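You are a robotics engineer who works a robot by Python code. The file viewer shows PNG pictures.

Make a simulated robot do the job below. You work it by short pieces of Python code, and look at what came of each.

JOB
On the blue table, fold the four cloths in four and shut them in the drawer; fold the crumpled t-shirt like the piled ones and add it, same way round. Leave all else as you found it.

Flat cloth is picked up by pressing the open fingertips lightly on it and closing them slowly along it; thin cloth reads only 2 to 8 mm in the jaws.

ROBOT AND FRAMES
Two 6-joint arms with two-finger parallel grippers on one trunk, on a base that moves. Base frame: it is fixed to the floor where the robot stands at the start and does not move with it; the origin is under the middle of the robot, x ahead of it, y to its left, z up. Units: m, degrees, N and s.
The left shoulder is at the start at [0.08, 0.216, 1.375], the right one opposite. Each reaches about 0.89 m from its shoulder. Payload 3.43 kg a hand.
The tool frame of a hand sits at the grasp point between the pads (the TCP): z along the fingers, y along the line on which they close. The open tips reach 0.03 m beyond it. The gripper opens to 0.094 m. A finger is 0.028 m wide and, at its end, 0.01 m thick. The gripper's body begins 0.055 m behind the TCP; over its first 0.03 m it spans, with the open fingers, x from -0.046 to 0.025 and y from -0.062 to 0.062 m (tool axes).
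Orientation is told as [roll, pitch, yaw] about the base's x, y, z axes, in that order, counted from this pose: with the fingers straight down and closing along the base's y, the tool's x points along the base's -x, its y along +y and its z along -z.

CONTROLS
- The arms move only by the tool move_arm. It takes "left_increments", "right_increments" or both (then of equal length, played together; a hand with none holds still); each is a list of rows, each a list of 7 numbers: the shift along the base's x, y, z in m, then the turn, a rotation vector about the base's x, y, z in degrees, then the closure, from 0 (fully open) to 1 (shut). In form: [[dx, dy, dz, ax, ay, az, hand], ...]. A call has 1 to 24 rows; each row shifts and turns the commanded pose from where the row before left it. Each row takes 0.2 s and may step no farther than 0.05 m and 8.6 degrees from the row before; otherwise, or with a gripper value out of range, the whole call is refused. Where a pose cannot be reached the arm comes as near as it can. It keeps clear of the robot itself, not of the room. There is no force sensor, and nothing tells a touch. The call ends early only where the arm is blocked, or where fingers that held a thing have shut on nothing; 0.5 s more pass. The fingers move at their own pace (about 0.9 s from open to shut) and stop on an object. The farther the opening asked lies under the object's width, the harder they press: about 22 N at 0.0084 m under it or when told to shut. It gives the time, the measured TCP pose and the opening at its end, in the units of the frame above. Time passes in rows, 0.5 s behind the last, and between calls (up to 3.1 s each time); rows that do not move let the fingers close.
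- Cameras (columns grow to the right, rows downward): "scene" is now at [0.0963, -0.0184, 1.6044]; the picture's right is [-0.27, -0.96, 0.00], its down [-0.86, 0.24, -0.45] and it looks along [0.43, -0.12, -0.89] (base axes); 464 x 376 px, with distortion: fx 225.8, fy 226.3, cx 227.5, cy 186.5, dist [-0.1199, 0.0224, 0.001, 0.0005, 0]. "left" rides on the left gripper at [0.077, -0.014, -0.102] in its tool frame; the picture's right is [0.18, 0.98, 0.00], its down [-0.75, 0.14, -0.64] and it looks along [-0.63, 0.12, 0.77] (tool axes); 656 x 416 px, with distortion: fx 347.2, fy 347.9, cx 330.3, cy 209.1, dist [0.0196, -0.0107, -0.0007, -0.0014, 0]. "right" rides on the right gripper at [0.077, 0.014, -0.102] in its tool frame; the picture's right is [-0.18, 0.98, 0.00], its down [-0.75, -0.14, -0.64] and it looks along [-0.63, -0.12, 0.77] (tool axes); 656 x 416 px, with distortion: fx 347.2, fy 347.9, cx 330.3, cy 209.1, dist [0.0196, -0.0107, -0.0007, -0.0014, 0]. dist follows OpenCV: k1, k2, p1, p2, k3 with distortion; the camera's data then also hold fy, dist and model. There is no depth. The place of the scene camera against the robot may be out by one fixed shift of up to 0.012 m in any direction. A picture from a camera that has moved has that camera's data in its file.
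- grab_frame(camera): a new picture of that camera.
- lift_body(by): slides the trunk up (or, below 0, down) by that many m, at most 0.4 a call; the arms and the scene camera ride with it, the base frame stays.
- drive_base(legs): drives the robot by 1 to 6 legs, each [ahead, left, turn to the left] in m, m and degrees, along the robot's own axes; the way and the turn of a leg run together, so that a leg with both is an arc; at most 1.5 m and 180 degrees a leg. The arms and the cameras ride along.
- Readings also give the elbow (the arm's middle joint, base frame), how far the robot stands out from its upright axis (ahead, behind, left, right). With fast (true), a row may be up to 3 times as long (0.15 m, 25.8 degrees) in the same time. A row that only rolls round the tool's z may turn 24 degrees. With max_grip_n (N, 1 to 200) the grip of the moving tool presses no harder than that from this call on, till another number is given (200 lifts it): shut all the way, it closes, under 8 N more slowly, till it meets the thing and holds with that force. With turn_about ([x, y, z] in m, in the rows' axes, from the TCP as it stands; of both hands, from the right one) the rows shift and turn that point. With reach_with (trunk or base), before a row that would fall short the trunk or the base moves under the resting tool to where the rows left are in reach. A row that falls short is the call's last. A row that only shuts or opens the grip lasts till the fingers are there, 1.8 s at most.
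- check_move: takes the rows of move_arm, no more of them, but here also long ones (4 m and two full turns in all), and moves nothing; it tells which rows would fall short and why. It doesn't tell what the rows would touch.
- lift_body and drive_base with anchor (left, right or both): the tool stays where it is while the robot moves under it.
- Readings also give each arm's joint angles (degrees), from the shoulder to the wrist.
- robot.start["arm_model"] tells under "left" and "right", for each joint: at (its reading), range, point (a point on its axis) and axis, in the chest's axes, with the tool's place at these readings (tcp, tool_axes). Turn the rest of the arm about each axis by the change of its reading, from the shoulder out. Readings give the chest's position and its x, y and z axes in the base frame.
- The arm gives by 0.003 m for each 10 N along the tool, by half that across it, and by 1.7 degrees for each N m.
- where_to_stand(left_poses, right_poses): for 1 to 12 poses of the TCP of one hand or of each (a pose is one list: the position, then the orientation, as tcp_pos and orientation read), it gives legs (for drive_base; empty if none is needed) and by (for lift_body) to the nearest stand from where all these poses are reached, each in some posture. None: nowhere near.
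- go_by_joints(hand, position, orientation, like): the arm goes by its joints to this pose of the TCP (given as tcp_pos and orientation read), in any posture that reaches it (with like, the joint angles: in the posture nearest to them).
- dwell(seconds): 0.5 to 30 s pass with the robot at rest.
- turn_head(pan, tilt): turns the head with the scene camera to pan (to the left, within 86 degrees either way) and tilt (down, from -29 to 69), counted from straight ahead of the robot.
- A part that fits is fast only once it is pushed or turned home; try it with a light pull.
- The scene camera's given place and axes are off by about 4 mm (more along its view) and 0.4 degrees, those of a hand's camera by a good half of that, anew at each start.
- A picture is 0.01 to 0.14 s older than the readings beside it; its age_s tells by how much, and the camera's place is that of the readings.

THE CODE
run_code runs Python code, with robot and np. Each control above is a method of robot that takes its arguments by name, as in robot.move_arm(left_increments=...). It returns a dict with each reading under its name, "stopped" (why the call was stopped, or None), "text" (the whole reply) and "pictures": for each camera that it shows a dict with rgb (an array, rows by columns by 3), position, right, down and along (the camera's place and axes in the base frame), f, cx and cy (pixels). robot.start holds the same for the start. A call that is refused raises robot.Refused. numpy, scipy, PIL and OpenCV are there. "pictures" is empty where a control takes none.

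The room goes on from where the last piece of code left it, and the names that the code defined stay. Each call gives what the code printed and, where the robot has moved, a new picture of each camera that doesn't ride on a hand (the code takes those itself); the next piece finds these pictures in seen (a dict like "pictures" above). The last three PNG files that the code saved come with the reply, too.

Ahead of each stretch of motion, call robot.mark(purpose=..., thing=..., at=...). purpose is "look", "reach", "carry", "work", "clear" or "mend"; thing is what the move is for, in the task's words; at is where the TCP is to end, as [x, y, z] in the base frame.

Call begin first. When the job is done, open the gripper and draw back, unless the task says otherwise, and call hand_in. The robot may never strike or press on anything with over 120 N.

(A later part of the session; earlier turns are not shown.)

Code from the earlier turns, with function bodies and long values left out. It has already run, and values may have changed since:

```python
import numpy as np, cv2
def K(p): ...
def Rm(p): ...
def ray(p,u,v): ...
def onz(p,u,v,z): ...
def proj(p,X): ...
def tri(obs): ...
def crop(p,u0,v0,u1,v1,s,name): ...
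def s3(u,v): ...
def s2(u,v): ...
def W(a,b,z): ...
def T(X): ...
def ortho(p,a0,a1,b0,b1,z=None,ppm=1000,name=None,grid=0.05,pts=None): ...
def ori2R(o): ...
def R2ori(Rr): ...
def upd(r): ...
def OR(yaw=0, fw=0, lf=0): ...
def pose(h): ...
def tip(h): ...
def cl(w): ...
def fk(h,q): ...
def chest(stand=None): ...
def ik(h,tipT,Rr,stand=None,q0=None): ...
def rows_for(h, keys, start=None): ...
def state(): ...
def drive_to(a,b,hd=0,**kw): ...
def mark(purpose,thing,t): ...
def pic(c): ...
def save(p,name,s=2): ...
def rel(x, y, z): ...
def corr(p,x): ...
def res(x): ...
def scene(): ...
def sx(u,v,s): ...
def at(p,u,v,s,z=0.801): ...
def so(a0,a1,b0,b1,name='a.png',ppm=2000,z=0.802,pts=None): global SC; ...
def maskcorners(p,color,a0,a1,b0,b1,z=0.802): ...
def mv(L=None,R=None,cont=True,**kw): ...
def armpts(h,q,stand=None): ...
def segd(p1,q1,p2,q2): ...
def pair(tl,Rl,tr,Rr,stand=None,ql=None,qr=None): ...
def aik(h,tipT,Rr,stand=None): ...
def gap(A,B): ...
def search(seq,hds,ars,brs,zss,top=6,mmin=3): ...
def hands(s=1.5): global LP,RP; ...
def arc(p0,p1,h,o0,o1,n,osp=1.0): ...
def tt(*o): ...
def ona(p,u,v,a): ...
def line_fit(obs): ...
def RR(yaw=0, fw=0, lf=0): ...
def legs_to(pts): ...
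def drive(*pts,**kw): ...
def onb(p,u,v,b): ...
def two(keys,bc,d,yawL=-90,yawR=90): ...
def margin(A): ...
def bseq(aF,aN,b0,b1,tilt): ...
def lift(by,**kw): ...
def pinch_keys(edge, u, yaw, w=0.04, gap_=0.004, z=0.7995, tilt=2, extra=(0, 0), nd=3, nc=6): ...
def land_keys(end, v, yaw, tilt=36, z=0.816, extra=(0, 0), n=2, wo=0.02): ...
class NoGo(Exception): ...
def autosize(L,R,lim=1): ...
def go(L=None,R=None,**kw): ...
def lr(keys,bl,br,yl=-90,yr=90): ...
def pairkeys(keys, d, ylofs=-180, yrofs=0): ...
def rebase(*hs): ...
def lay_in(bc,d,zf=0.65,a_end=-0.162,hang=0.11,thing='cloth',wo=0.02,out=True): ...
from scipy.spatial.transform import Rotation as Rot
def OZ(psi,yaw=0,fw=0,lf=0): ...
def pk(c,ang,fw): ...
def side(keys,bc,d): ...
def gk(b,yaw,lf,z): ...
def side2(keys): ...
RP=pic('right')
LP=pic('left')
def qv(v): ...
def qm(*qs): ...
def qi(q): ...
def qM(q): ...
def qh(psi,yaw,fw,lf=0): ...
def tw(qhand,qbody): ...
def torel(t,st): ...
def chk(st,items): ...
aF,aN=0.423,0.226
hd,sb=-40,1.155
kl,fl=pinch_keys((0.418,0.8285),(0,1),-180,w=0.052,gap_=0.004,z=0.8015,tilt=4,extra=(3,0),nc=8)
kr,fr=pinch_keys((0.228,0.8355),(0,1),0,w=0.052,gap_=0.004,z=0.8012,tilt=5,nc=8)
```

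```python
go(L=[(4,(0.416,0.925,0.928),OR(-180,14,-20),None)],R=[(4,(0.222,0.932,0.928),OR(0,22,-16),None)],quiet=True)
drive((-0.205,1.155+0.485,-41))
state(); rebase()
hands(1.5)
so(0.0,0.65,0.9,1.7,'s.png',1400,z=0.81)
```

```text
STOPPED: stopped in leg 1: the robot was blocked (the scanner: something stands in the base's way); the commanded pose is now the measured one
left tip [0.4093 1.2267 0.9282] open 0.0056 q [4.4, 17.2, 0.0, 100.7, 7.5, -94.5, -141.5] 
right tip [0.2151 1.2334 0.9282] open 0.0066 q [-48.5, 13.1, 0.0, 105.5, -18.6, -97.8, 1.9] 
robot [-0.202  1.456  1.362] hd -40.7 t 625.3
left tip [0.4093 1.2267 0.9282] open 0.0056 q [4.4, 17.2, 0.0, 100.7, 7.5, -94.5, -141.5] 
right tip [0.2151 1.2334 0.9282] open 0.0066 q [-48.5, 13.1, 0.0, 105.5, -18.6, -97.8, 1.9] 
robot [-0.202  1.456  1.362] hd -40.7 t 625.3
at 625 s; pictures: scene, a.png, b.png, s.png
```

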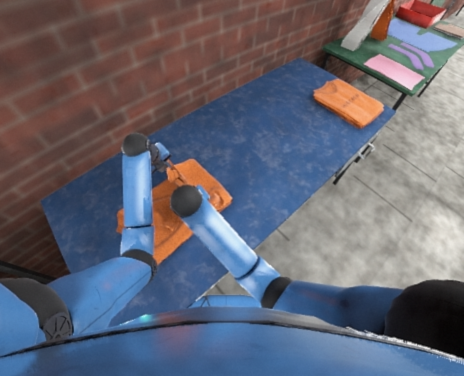

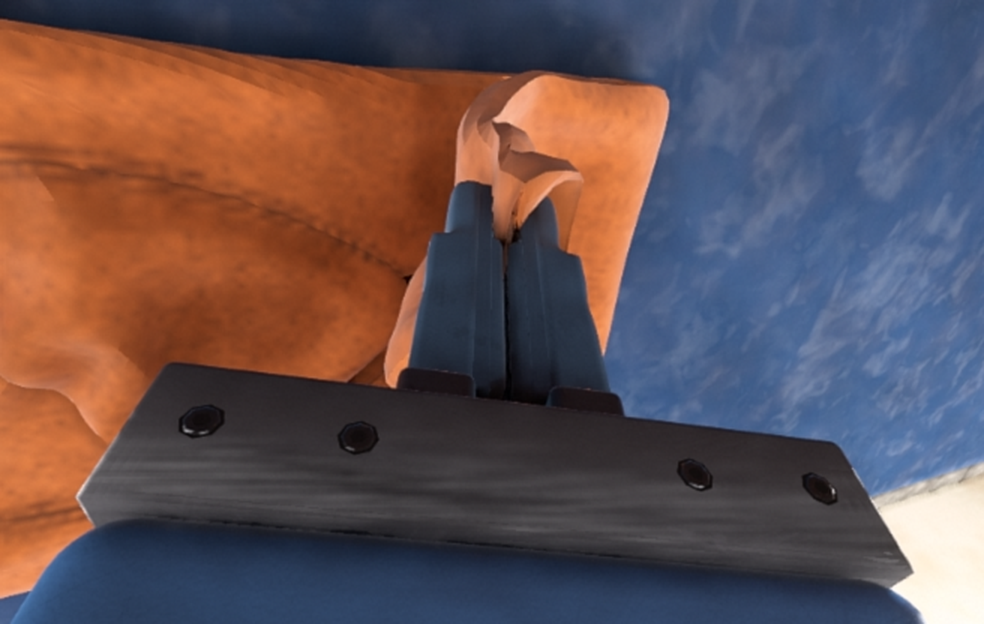

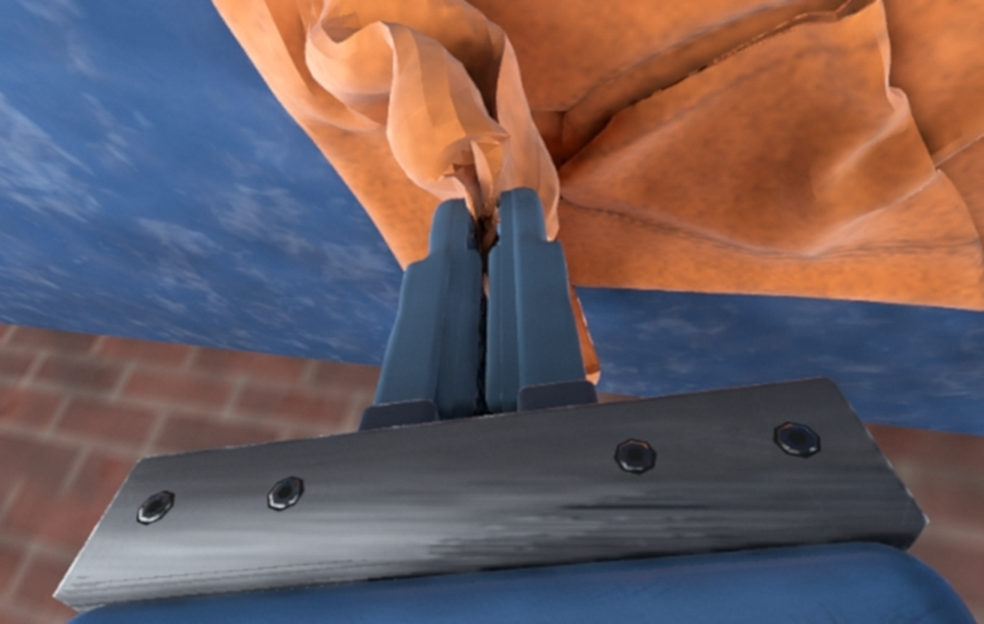

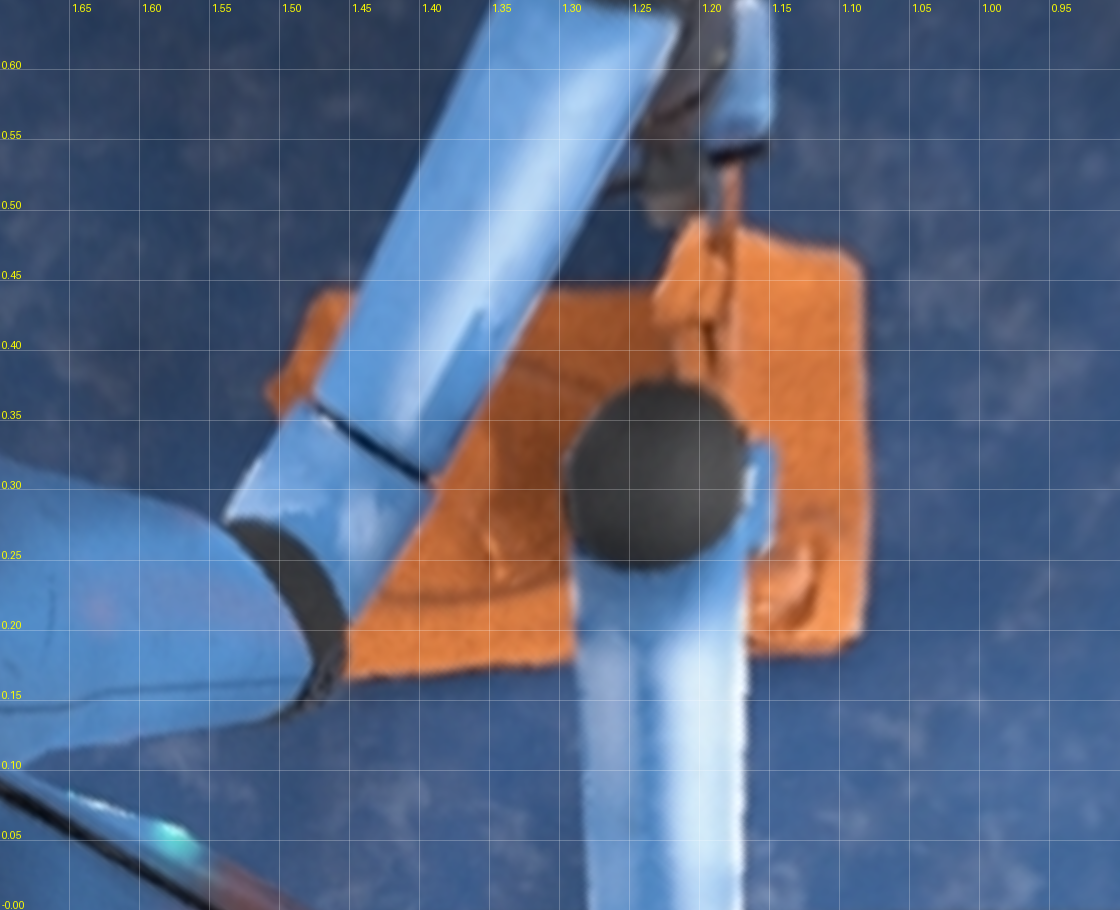

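```python
st=(-0.295,1.61,1.362,-41)
print(chk(st,[(((0.409,1.227,0.928),OR(-180,14,-20)),((0.215,1.233,0.928),OR(0,22,-16))),(((0.412,1.36,0.93),OR(-180,14,-26)),((0.215,1.36,0.93),OR(0,16,-22))),(((0.41,1.455,0.83),OR(-180,6,-32)),((0.212,1.455,0.83),OR(0,4,-26))),(((0.41,1.495,0.86),OR(-180,6,-32)),((0.212,1.49,0.86),OR(0,4,-22)))]))
mark('work','t-shirt',(0.41,1.455,0.83))
drive((-0.295,1.475,-41),(-0.295,1.61,-41),anchor='both')
state(); rebase()
```

```text
[(30, 26, np.float64(0.16)), (24, 9, np.float64(0.12)), (6, -1, np.float64(0.08)), (6, -3, np.float64(0.09))]
left tip [0.4075 1.225  0.9282] open 0.0056 q [-2.0, 46.9, 0.0, 50.0, 5.0, -73.0, -137.2] 
right tip [0.2137 1.2319 0.9276] open 0.0066 q [-29.8, 28.1, 0.0, 82.5, -11.1, -85.7, -12.4] 
robot [-0.296  1.61   1.362] hd -40.7 t 631.0
left tip [0.4075 1.225  0.9282] open 0.0056 q [-2.0, 46.9, 0.0, 50.0, 5.0, -73.0, -137.2] 
right tip [0.2137 1.2319 0.9276] open 0.0066 q [-29.8, 28.1, 0.0, 82.5, -11.1, -85.7, -12.4] 
robot [-0.296  1.61   1.362] hd -40.7 t 631.0
at 631 s; pictures: scene
```

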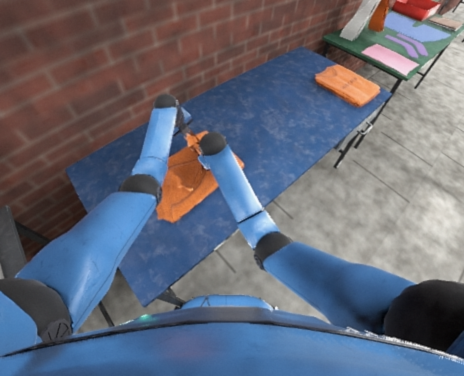

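```python
go(L=[(4,(0.406,1.34,0.935),OR(-180,14,-24),None),(4,(0.402,1.425,0.872),OR(-180,8,-28),None)],R=[(4,(0.212,1.345,0.935),OR(0,18,-18),None),(4,(0.209,1.43,0.872),OR(0,8,-18),None)])
hands(1.5)
so(0.0,0.65,0.9,1.7,'s.png',1400,z=0.815)
```

```text
left tip [0.402  1.4265 0.873 ] open 0.0056 q [19.3, 24.1, 0.0, 78.4, 22.7, -84.1, -156.8] err mm [-0.1  1.4  1. ]
right tip [0.2087 1.4317 0.8727] open 0.0066 q [-52.1, 36.4, 0.0, 60.6, -19.0, -92.4, 9.4] err mm [-0.2  1.6  0.8]
robot [-0.296  1.61   1.362] hd -40.7 t 633.8
at 634 s; pictures: scene, a.png, b.png, s.png
```

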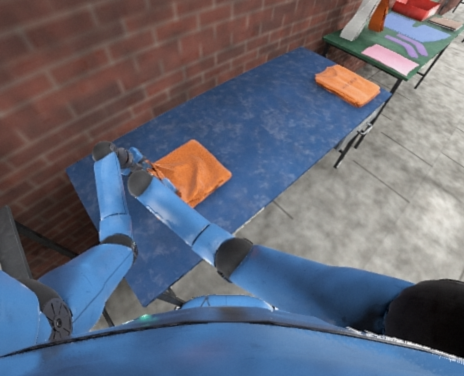

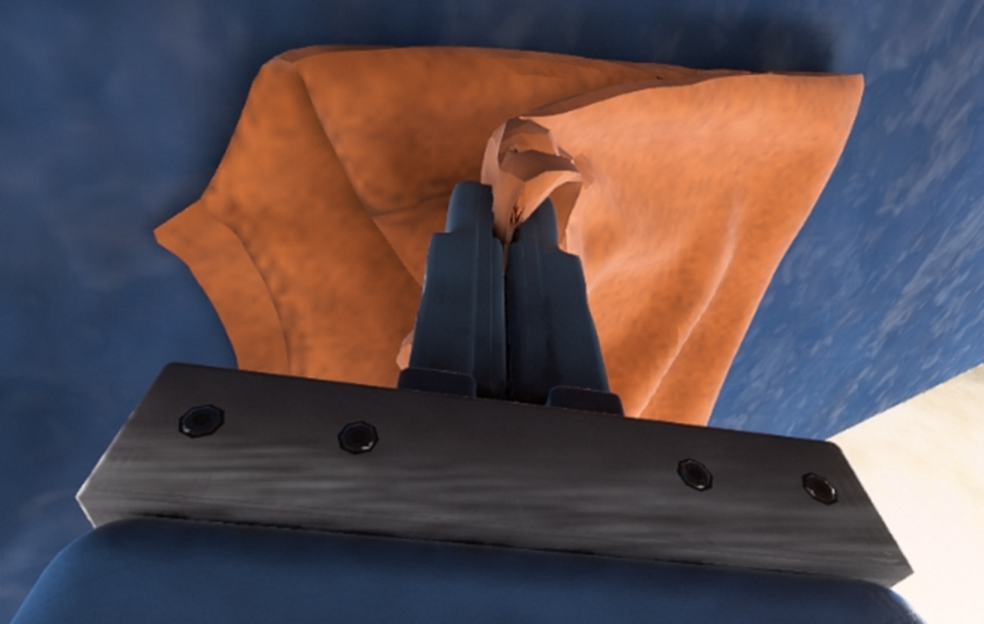

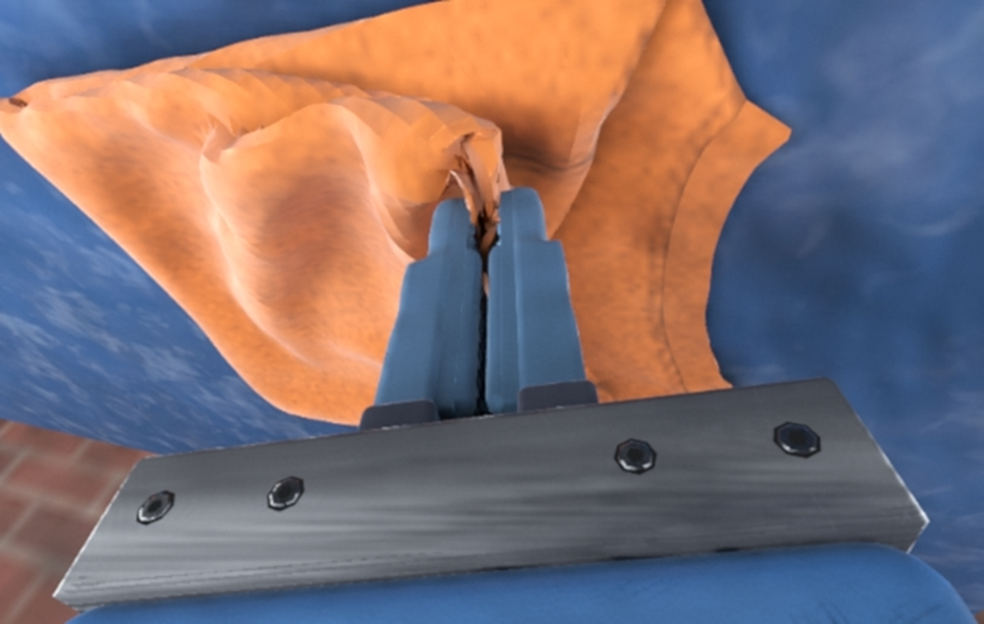

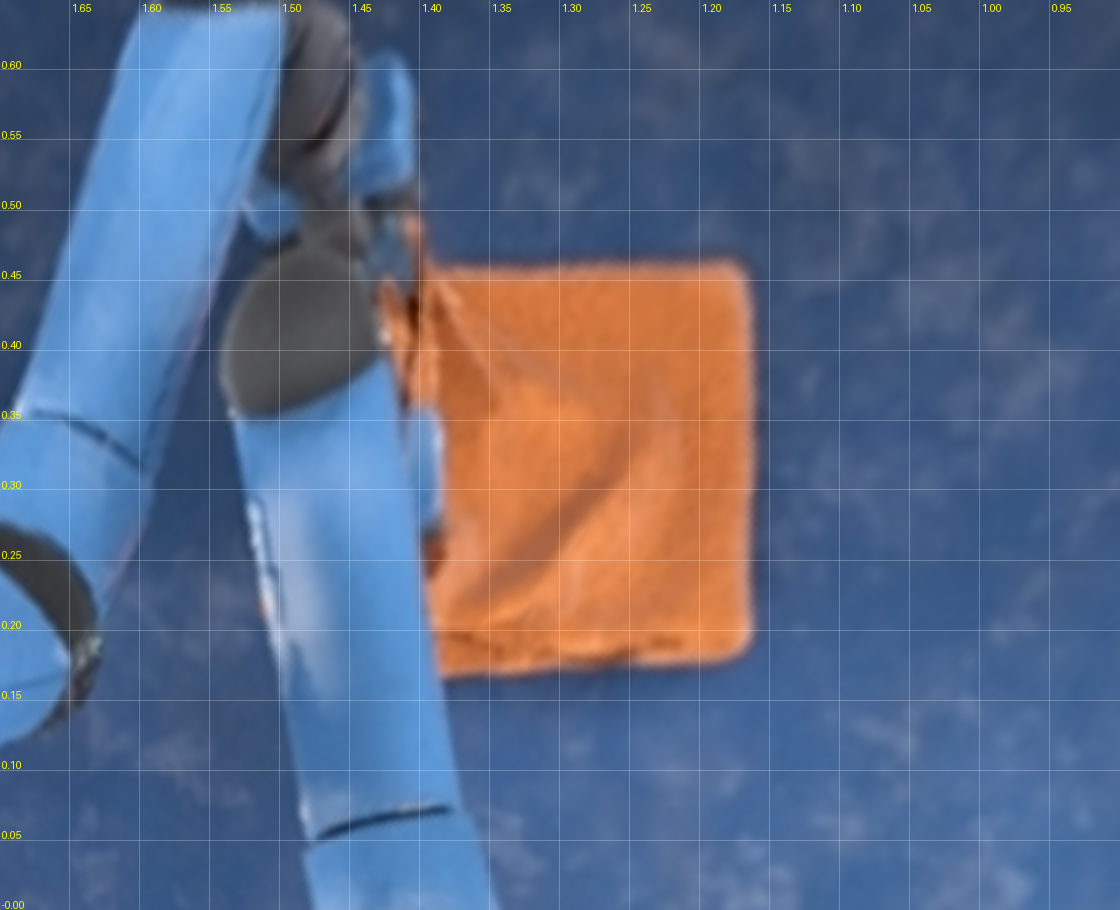

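```python
go(L=[(4,(0.404,1.460,0.829),OR(-180,4,-28),None)],R=[(4,(0.204,1.466,0.829),OR(0,3,-14),None)])
mark('clear','t-shirt',(0.40,1.48,0.89))
go(L=[(3,(0.404,1.462,0.830),None,cl(0.026)),(3,(0.404,1.492,0.858),OR(-180,4,-26),None),(2,(0.40,1.48,0.90),OR(-180,8,-22),cl(0.04))],
   R=[(3,(0.204,1.468,0.830),None,cl(0.026)),(3,(0.204,1.490,0.858),OR(0,4,-9),None),(2,(0.205,1.47,0.90),OR(0,12,-10),cl(0.04))])
hands(1.5)
```

```text
left tip [0.4039 1.4609 0.8295] open 0.0056 q [23.7, 24.8, 0.0, 69.7, 25.5, -82.4, -163.4] err mm [-0.1  0.8  0.6]
right tip [0.2035 1.4677 0.8299] open 0.0066 q [-53.8, 41.7, 0.0, 44.4, -14.4, -86.4, 13.7] err mm [-0.5  1.7  0.9]
robot [-0.296  1.61   1.362] hd -40.7 t 635.9
left tip [0.3999 1.4814 0.9009] open 0.0395 q [22.9, 23.0, 0.0, 86.9, 18.4, -94.8, -157.8] err mm [-0.1  1.5  0.9]
right tip [0.205  1.4722 0.9005] open 0.0406 q [-53.4, 33.3, 0.0, 71.8, -12.3, -95.2, 10.0] err mm [-0.1  2.1  0.5]
robot [-0.296  1.61   1.362] hd -40.7 t 643.7
at 644 s; pictures: scene, a.png, b.png
```

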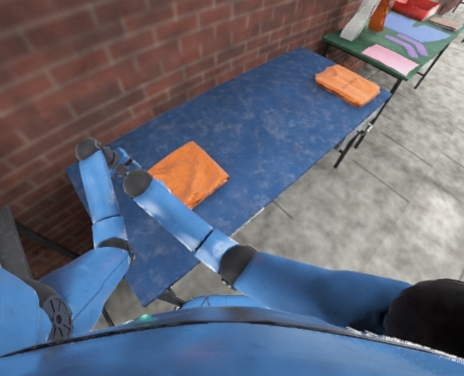

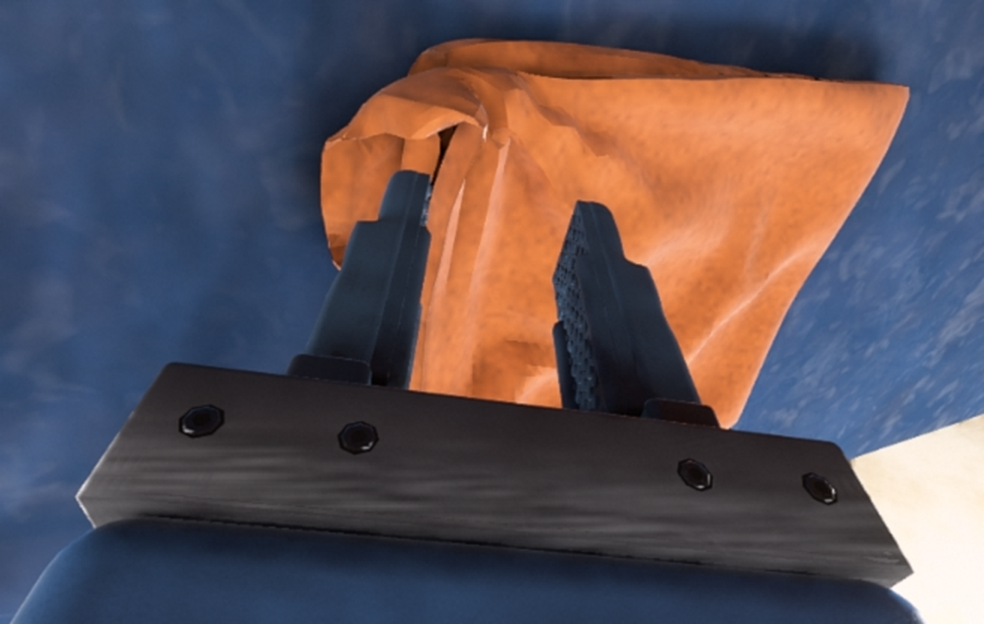

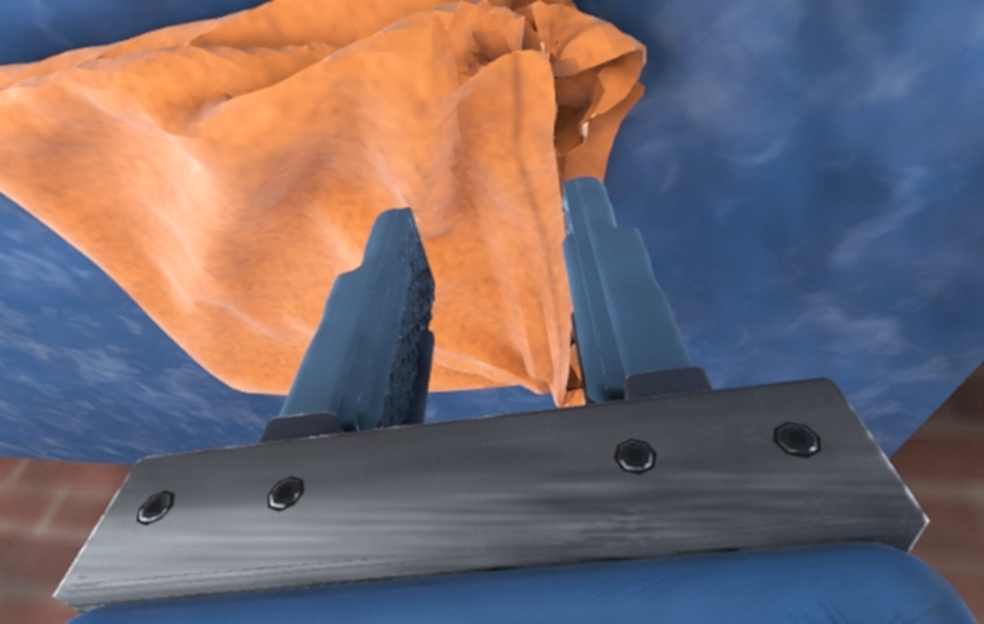

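```python
mark('reach','t-shirt',(0.41,1.2,0.805))
drive((-0.24,1.43,-41))
state(); rebase()
go(L=[(5,(0.41,1.20,0.866),OR(-180,0,4),cl(0.06))],R=[(5,(0.215,1.20,0.866),OR(0,0,4),cl(0.06))])
hands(1.5)
so(0.0,0.65,0.9,1.7,'s.png',1400,z=0.82)
```

```text
STOPPED: stopped in leg 1: the robot was blocked (the scanner: something stands in the base's way); the commanded pose is now the measured one
left tip [0.3999 1.4792 0.9008] open 0.0395 q [22.9, 23.0, 0.0, 87.0, 18.4, -94.8, -157.8] 
right tip [0.2052 1.4702 0.9004] open 0.0406 q [-53.4, 33.3, 0.0, 71.8, -12.3, -95.2, 10.0] 
robot [-0.296  1.608  1.362] hd -40.9 t 645.9
left tip [0.3999 1.4792 0.9008] open 0.0395 q [22.9, 23.0, 0.0, 87.0, 18.4, -94.8, -157.8] 
right tip [0.2052 1.4702 0.9004] open 0.0406 q [-53.4, 33.3, 0.0, 71.8, -12.3, -95.2, 10.0] 
robot [-0.296  1.608  1.362] hd -40.9 t 645.9
6 rows: left hand would fall short: row 5, 6 (row 5: the arm is stretched; short by 0.049 m and 5.0 degrees; no clear posture reaches the last pose from here; it does with the base 0.318 m ahead and -0.318 to the left; with reach_with the robot looks for a place from which the rows are in reach)

Traceback (most recent call last):
  File "code207", line 4, in <module>
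    go(L=[(5,(0.41,1.20,0.866),OR(-180,0,4),cl(0.06))],R=[(5,(0.215,1.20,0.866),OR(0,0,4),cl(0.06))])
    ~~^^^^^^^^^^^^^^^^^^^^^^^^^^^^^^^^^^^^^^^^^^^^^^^^^^^^^^^^^^^^^^^^^^^^^^^^^^^^^^^^^^^^^^^^^^^^^^^
  File "code77", line 16, in go
    L,R=autosize(L,R,3 if kw.get('fast') else 1); return _go(L=L,R=R,**kw)
                                                         ~~~^^^^^^^^^^^^^^
  File "code71", line 7, in go
    if 'every row' not in r['text']: print(b.getvalue()); raise NoGo('not moved')
                                                          ^^^^^^^^^^^^^^^^^^^^^^^
NoGo: not moved
at 646 s; pictures: scene
```

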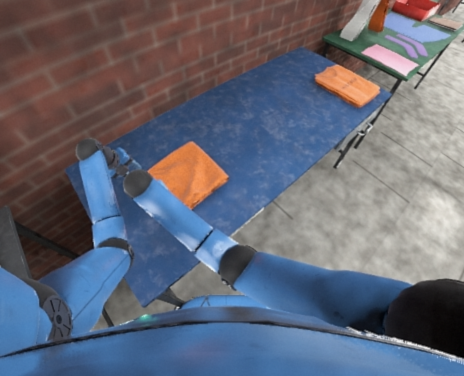

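```python
drive((-0.305,1.44,-42),(-0.255,1.39,-44))
state(); rebase()
go(L=[(5,(0.41,1.20,0.866),OR(-180,0,4),cl(0.06))],R=[(5,(0.215,1.20,0.866),OR(0,0,4),cl(0.06))])
hands(1.5)
so(0.0,0.65,0.9,1.7,'s.png',1400,z=0.82)
```

```text
left tip [0.434  1.2256 0.9016] open 0.0395 q [22.9, 23.0, 0.0, 87.0, 18.4, -94.8, -157.8] 
right tip [0.239  1.2273 0.9011] open 0.0406 q [-53.4, 33.3, 0.0, 71.8, -12.3, -95.2, 10.0] 
robot [-0.254  1.392  1.362] hd -44.0 t 648.6
left tip [0.434  1.2256 0.9016] open 0.0395 q [22.9, 23.0, 0.0, 87.0, 18.4, -94.8, -157.8] 
right tip [0.239  1.2273 0.9011] open 0.0406 q [-53.4, 33.3, 0.0, 71.8, -12.3, -95.2, 10.0] 
robot [-0.254  1.392  1.362] hd -44.0 t 648.6
left tip [0.4107 1.1993 0.8653] open 0.0595 q [10.0, 33.6, 0.0, 66.5, -3.6, -102.3, -146.7] err mm [ 0.7 -0.8 -0.7]
right tip [0.2158 1.1979 0.8646] open 0.0595 q [-44.2, 35.7, 0.0, 62.8, 4.0, -98.3, 0.7] err mm [ 0.7 -2.1 -1.4]
robot [-0.253  1.392  1.362] hd -44.0 t 650.7
at 651 s; pictures: scene, a.png, b.png, s.png
```

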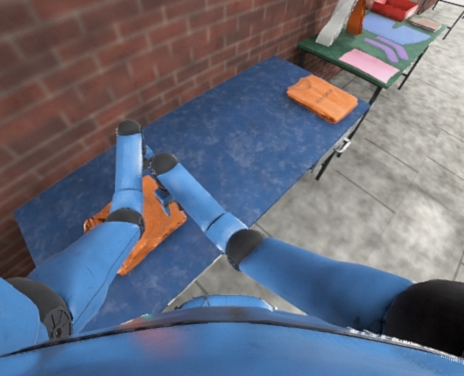

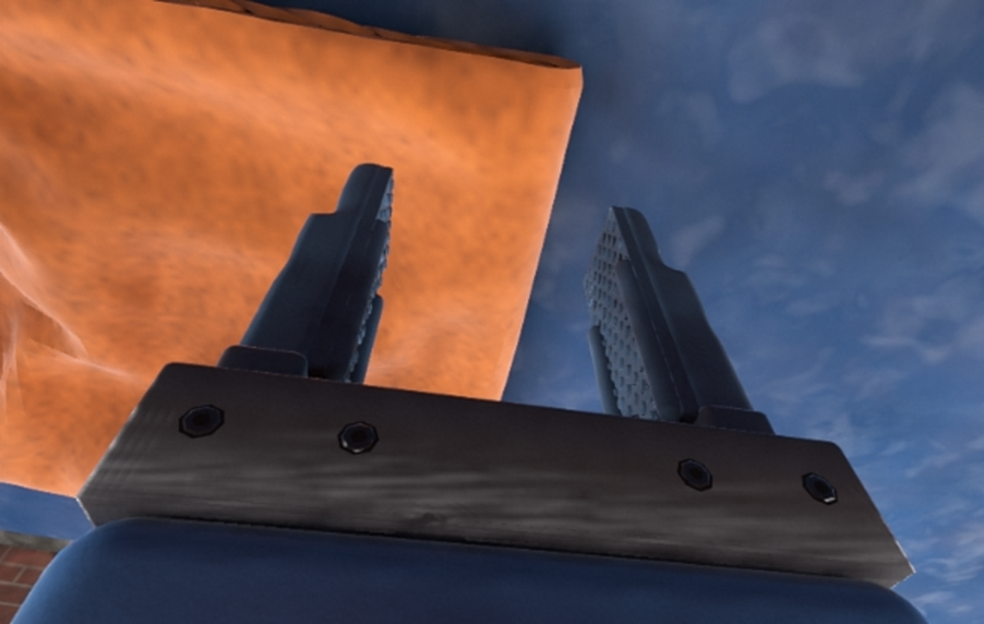

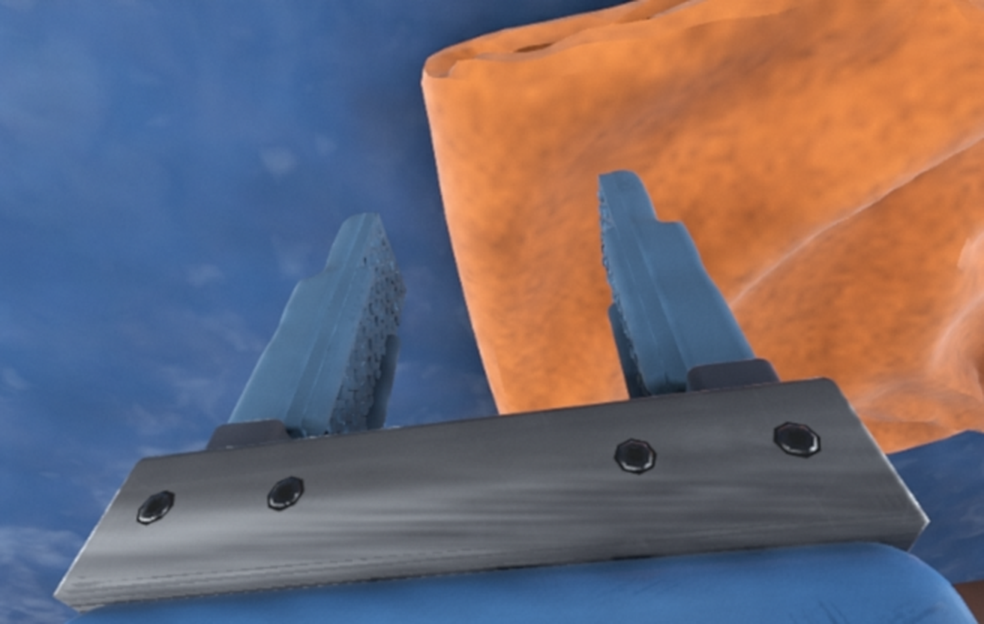

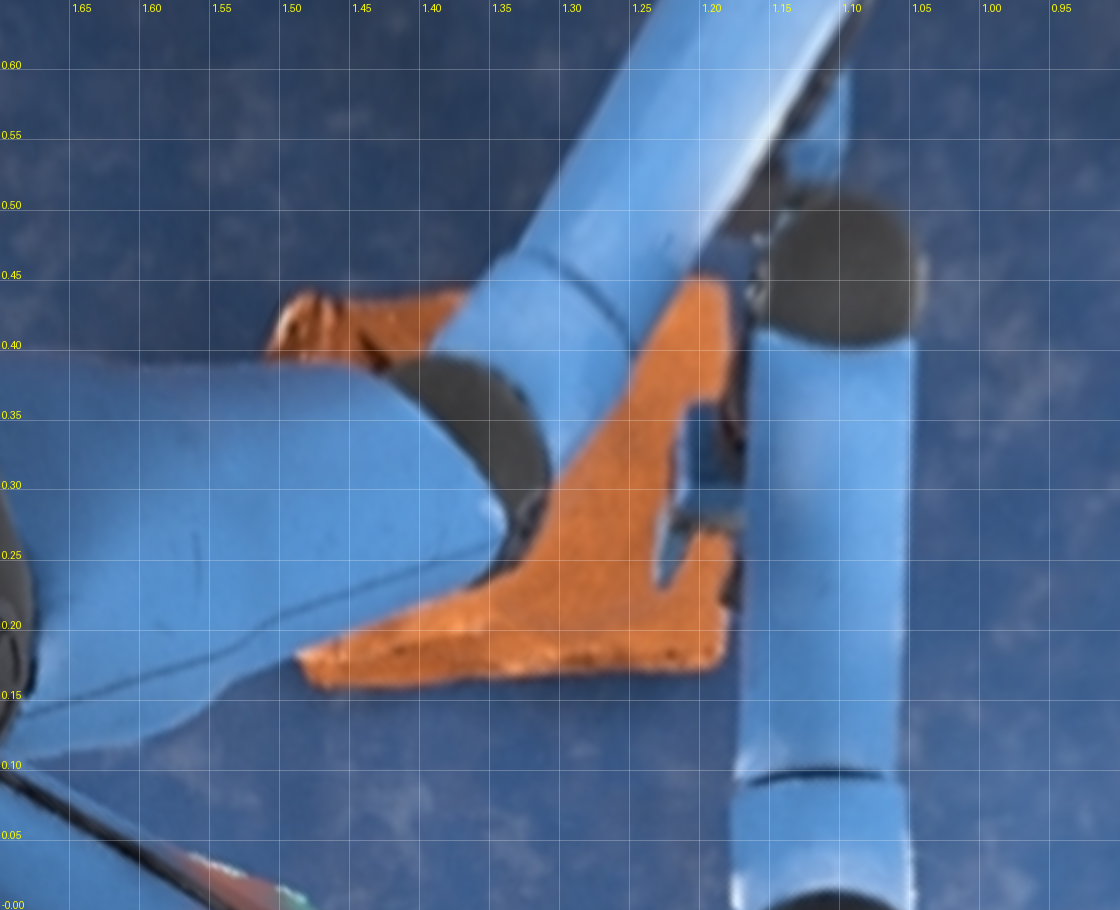

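```python
state()
hands(1.5)
scene()
```

```text
left tip [0.4107 1.1993 0.8653] open 0.0595 q [10.0, 33.6, 0.0, 66.5, -3.6, -102.3, -146.7] err mm [ 0.7 -0.8 -0.7]
right tip [0.2158 1.1979 0.8646] open 0.0595 q [-44.2, 35.7, 0.0, 62.8, 4.0, -98.3, 0.7] err mm [ 0.7 -2.1 -1.4]
robot [-0.253  1.392  1.362] hd -44.0 t 650.7
at 651 s; pictures: a.png, b.png
```

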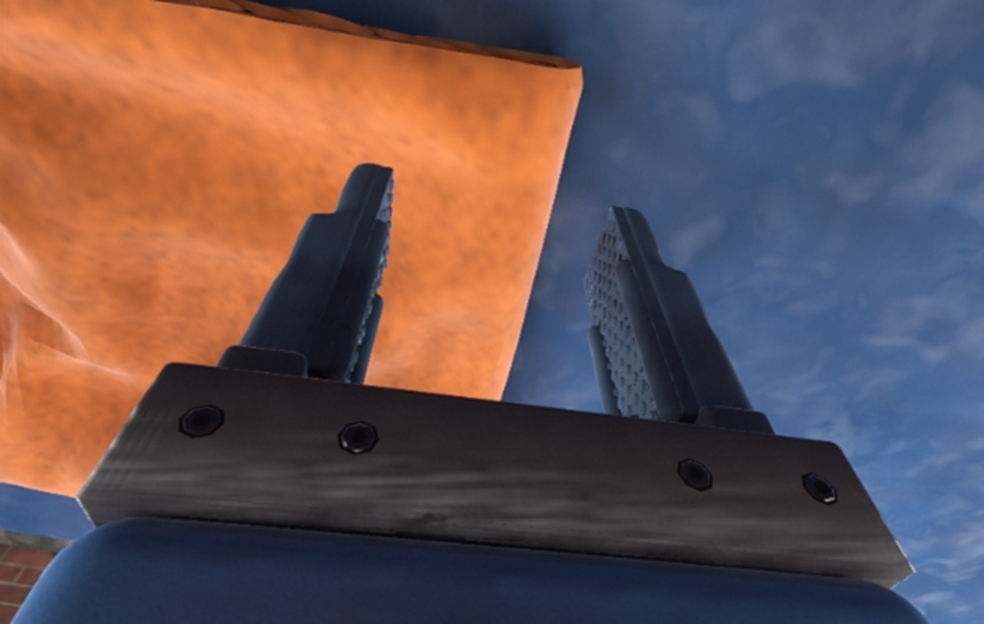

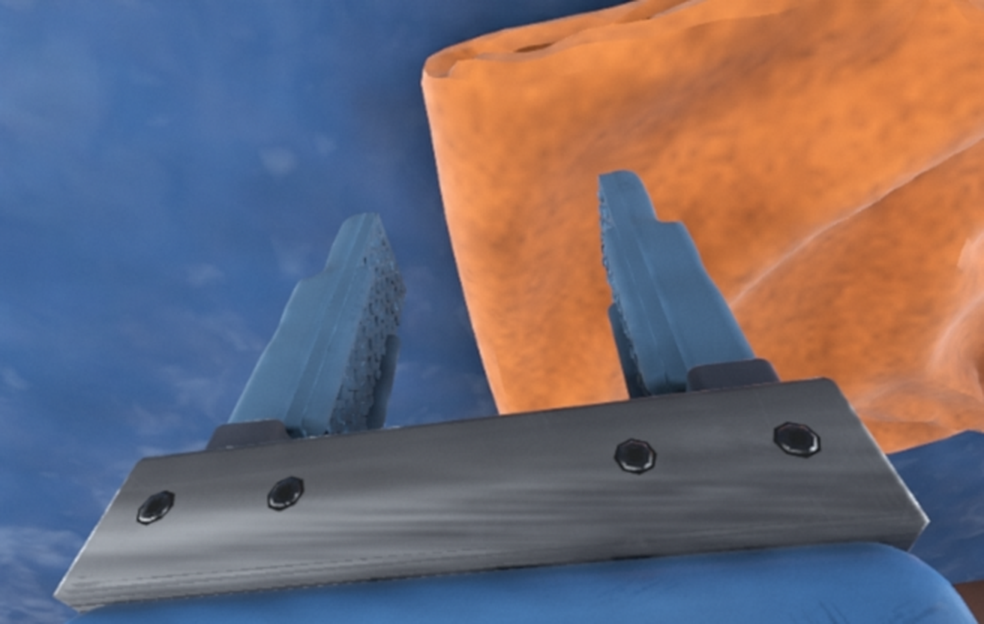

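```python
for z in (0.808,0.815,0.822):
    print(z,[np.round(at(LP,u,v,1.5,z),4) for u,v in [(582,70),(545,235),(502,400)]],[np.round(at(RP,u,v,1.5,z),4) for u,v in [(423,78),(450,250),(498,412)]])
so(0.0,0.7,1.0,1.7,'c.png',1000,0.815)
p=pic('scene'); crop(p,0,0,464,376,2,'d.png')
```

```text
0.808 [array([0.4434, 1.1803, 0.808 ]), array([0.3792, 1.1773, 0.808 ]), array([0.275 , 1.1755, 0.808 ])] [array([0.1868, 1.1827, 0.808 ]), array([0.2553, 1.175 , 0.808 ]), array([0.3645, 1.1753, 0.808 ])]
0.815 [array([0.445 , 1.1812, 0.815 ]), array([0.3832, 1.1783, 0.815 ]), array([0.2828, 1.1766, 0.815 ])] [array([0.185 , 1.1835, 0.815 ]), array([0.251, 1.176, 0.815]), array([0.3562, 1.1764, 0.815 ])]
0.822 [array([0.4466, 1.182 , 0.822 ]), array([0.3871, 1.1792, 0.822 ]), array([0.2906, 1.1776, 0.822 ])] [array([0.1832, 1.1843, 0.822 ]), array([0.2467, 1.1771, 0.822 ]), array([0.3478, 1.1774, 0.822 ])]
at 651 s; pictures: c.png, d.png
```

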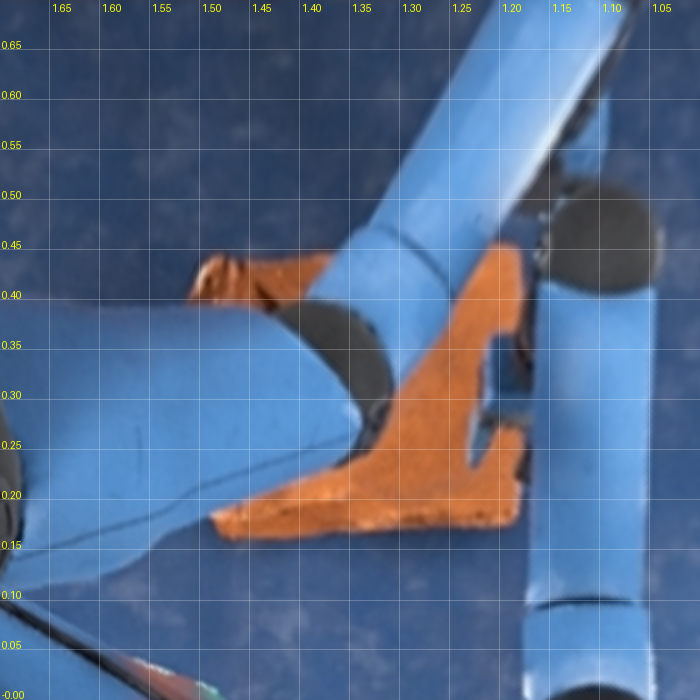

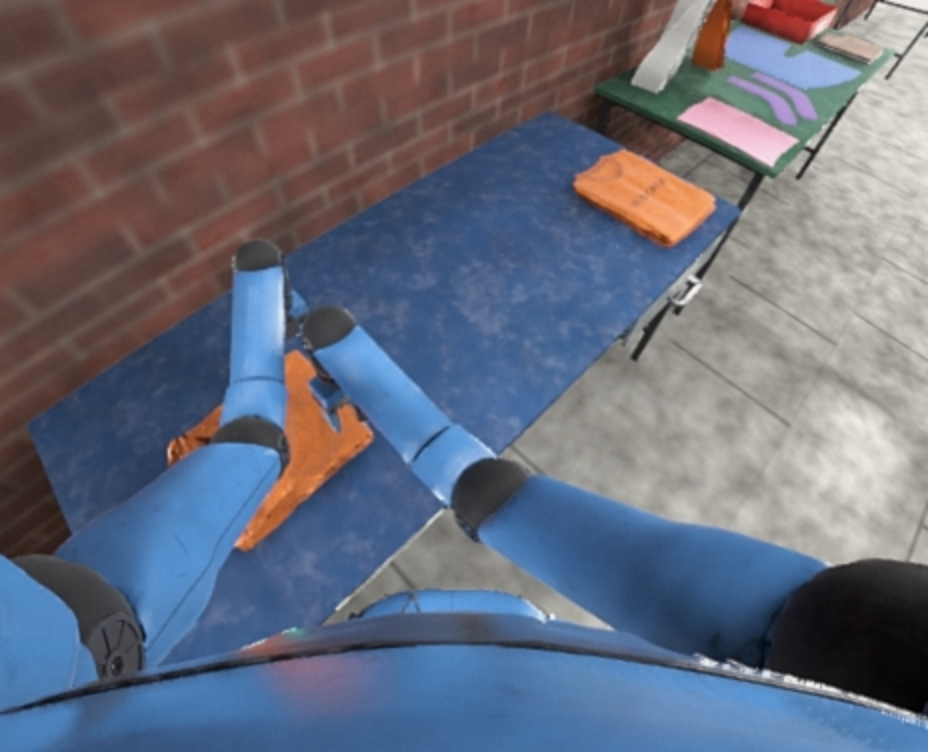

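```python
kL,cL=pinch_keys((0.411,1.1785),(0,1),-180,w=0.06,gap_=0.005,z=0.8048,tilt=9,nc=8)
kR,cR=pinch_keys((0.215,1.1785),(0,1),0,w=0.06,gap_=0.005,z=0.8048,tilt=9,nc=8)
print(cL,cR)
mark('reach','t-shirt',(*cL,0.805))
go(L=kL[:3],R=kR[:3])
hands(1.5)
```

```text
[0.411  1.2295] [0.215  1.2295]
left tip [0.412  1.2028 0.8065] open 0.0595 q [8.7, 36.9, 0.0, 49.4, -7.5, -91.7, -144.5] err mm [ 1.  -0.8  1.7]
right tip [0.215  1.2019 0.8058] open 0.0595 q [-42.4, 36.8, 0.0, 49.6, 9.0, -86.7, -2.1] err mm [ 0.  -1.6  1. ]
robot [-0.254  1.392  1.362] hd -44.0 t 651.7
at 652 s; pictures: scene, a.png, b.png
```

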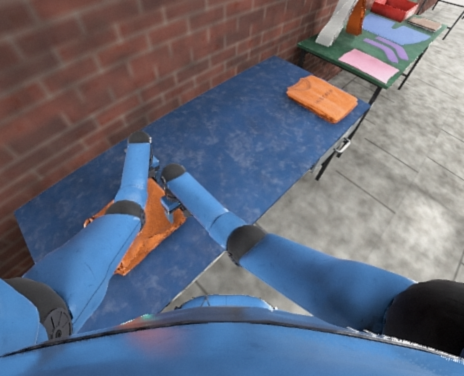

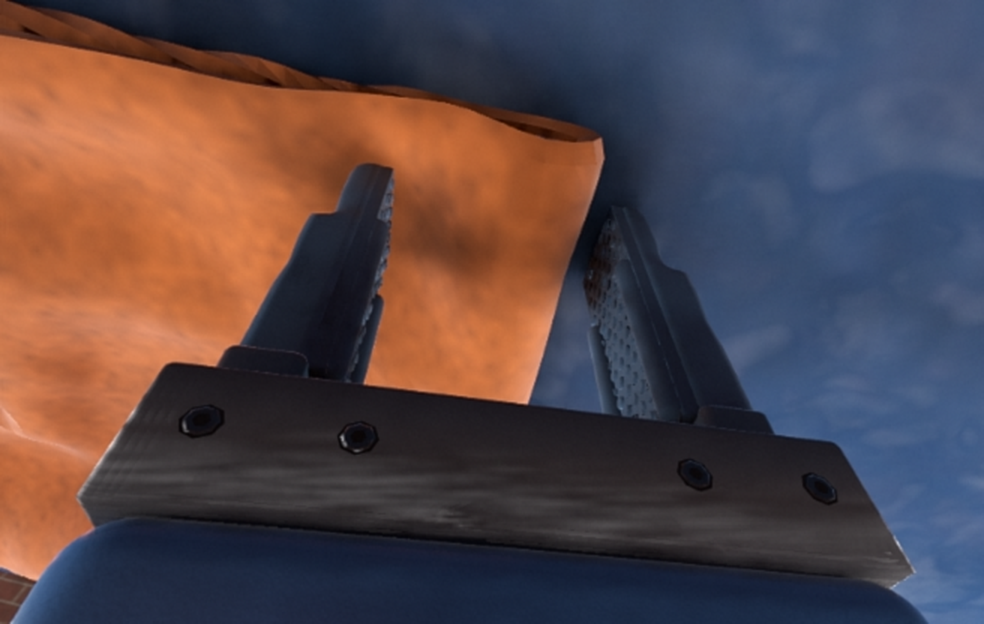

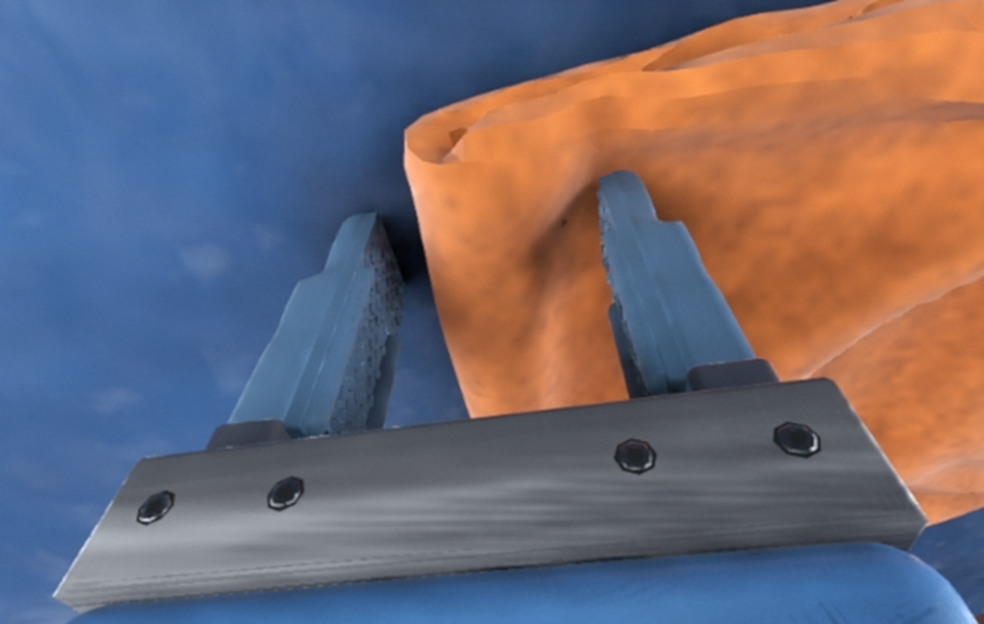

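```python
mark('carry','t-shirt',(*cL,0.85))
go(L=kL[3:]+[(2,(cL[0],cL[1],0.85),OR(-180,0,0),None)],R=kR[3:]+[(2,(cR[0],cR[1],0.85),OR(0,0,0),None)])
hands(1.5)
```

```text
left tip [0.4123 1.2292 0.8493] open 0.0098 q [14.4, 29.0, 0.0, 71.5, 0.0, -100.6, -150.3] err mm [ 1.4 -0.3 -0.7]
right tip [0.2154 1.2283 0.8494] open 0.0084 q [-48.8, 36.1, 0.0, 59.4, 0.4, -95.6, 4.9] err mm [ 0.5 -1.4 -0.6]
robot [-0.253  1.391  1.362] hd -44.0 t 655.6
at 656 s; pictures: scene, a.png, b.png
```

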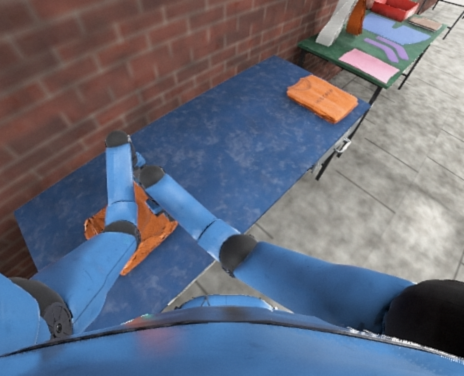

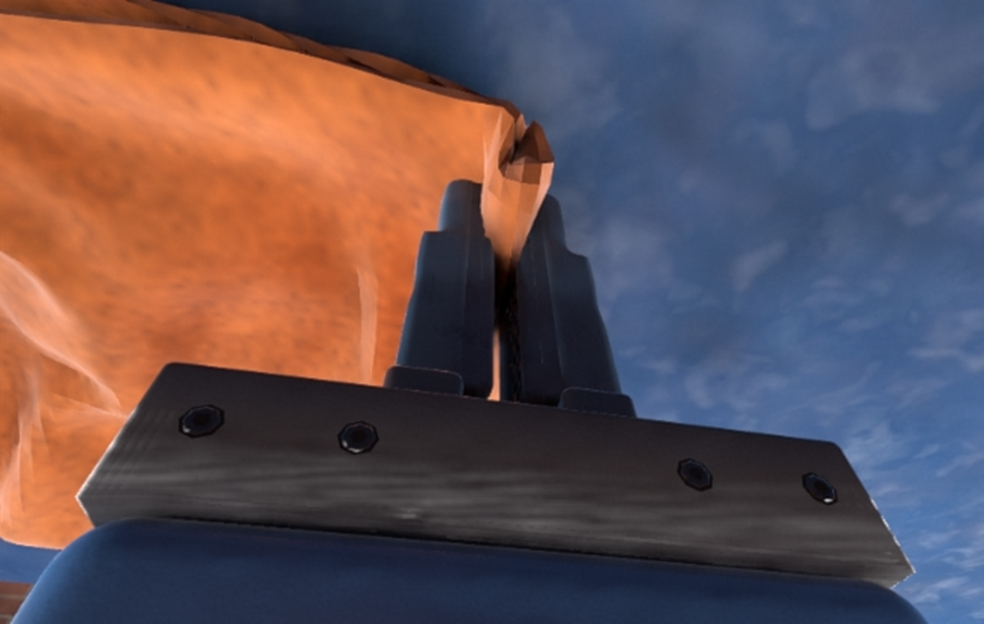

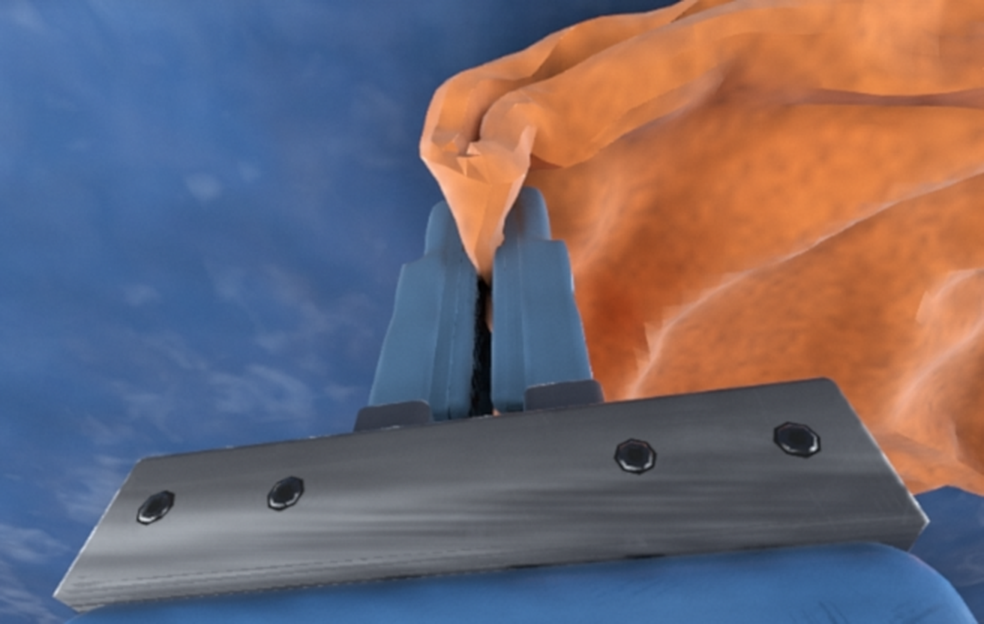

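```python
d=0.196
st=(-0.253,1.391,1.362,-44)
print(rel(0.58,0,1.2))
path=[((0.305,1.205,0.95),8,15),((0.275,1.15,1.05),20,33),((0.225,1.075,1.14),34,47),(rel(0.58,0,1.205),46,55)]
print(chk(st,[pk(*p) for p in path]))
for a0 in (-0.36,-0.40,-0.44):
    st2=(a0,0.178,1.362,0)
    print(a0,chk(st2,[pk((a,0.178,z),90,fw) for a,z,fw in [(a0+0.58,1.205,55),(0.40,1.2,55),(0.39,1.15,52),(0.33,1.09,48),(0.25,1.02,44),(0.16,0.94,38),(0.085,0.875,30),(0.03,0.92,30)]]))
print(robot.start['text'][:1500])
```

```text
(np.float64(0.164093829515349), np.float64(0.9876570549816305), np.float64(1.2))
[(5, 3, np.float64(0.12)), (5, -1, np.float64(0.17)), (8, 5, np.float64(0.19)), (8, 8, np.float64(0.2))]
-0.36 [(8, 8, np.float64(0.2)), (29, 29, np.float64(0.2)), (31, 31, np.float64(0.2)), (28, 28, np.float64(0.2)), (28, 28, np.float64(0.2)), (25, 25, np.float64(0.2)), (25, 25, np.float64(0.2)), (11, 11, np.float64(0.2))]
-0.4 [(8, 8, np.float64(0.2)), (35, 35, np.float64(0.2)), (36, 36, np.float64(0.2)), (32, 32, np.float64(0.2)), (31, 31, np.float64(0.2)), (32, 32, np.float64(0.2)), (30, 30, np.float64(0.2)), (16, 16, np.float64(0.2))]
-0.44 [(8, 8, np.float64(0.2)), (41, 41, np.float64(0.2)), (42, 42, np.float64(0.2)), (37, 37, np.float64(0.2)), (34, 34, np.float64(0.2)), (34, 34, np.float64(0.2)), (32, 32, np.float64(0.2)), (22, 22, np.float64(0.2))]
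time: 0.0
left_tcp_pos: [0.4771, 0.1196, 0.8969]
left_orientation: [0.0, 0.0, 0.0]
left_opening: 0.0941
left_joint angles: [-13.6, 9.8, 0.0, 101.0, 0.0, -110.8, 13.6]
left_elbow: [0.175, 0.193, 1.024]
right_tcp_pos: [0.4255, -0.3175, 0.8999]
right_orientation: [0.1, 0.1, 0.1]
right_opening: 0.0941
right_joint angles: [16.5, 2.7, 0.0, 110.5, 0.0, -113.3, -16.5]
right_elbow: [0.132, -0.231, 1.014]
trunk travel left (down, up): [-0.706, 0.134]
robot x, y, heading: [-0.0027, 0.0043, -0.0]
stands out: [0.52, 0.33, 0.3, 0.38]
chest position: [0.0003, -0.0001, 1.3745]
chest axes: [[1.0, 0.0, -0.0002], [0.0, 1.0, 0.0], [0.0002, 0.0, 1.0]]
head pan, tilt: [-15.6, 63.5]
at 656 s; pictures: none, as the robot has not moved
```

```python
path=[((0.303,1.20,0.94),8,18),((0.275,1.14,1.04),20,38),((0.228,1.065,1.13),34,50),(rel(0.585,0,1.205),46,56)]
print(chk(st,[pk(*p) for p in path]))
L=[(4,*pk(*p)[0],None) for p in path]; R=[(4,*pk(*p)[1],None) for p in path]
mark('carry','t-shirt',tuple(L[-1][1]))
go(L=L,R=R)
hands(1.5)
p=pic('scene'); crop(p,0,0,464,376,2,'d.png')
```

```text
[(8, 4, np.float64(0.12)), (12, 3, np.float64(0.17)), (15, 10, np.float64(0.19)), (10, 10, np.float64(0.2))]
left tip [0.2365 1.0535 1.204 ] open 0.0095 q [-20.5, 25.4, 0.0, 134.5, -17.5, -105.1, -83.1] err mm [ 0.8 -1.1 -1. ]
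right tip [0.0997 0.9113 1.2038] open 0.008 q [-20.6, 25.4, 0.0, 134.3, -17.7, -104.9, -82.8] err mm [ 0.1 -2.3 -1.2]
robot [-0.253  1.39   1.362] hd -44.0 t 659.9
at 661 s; pictures: scene, a.png, b.png, d.png
```

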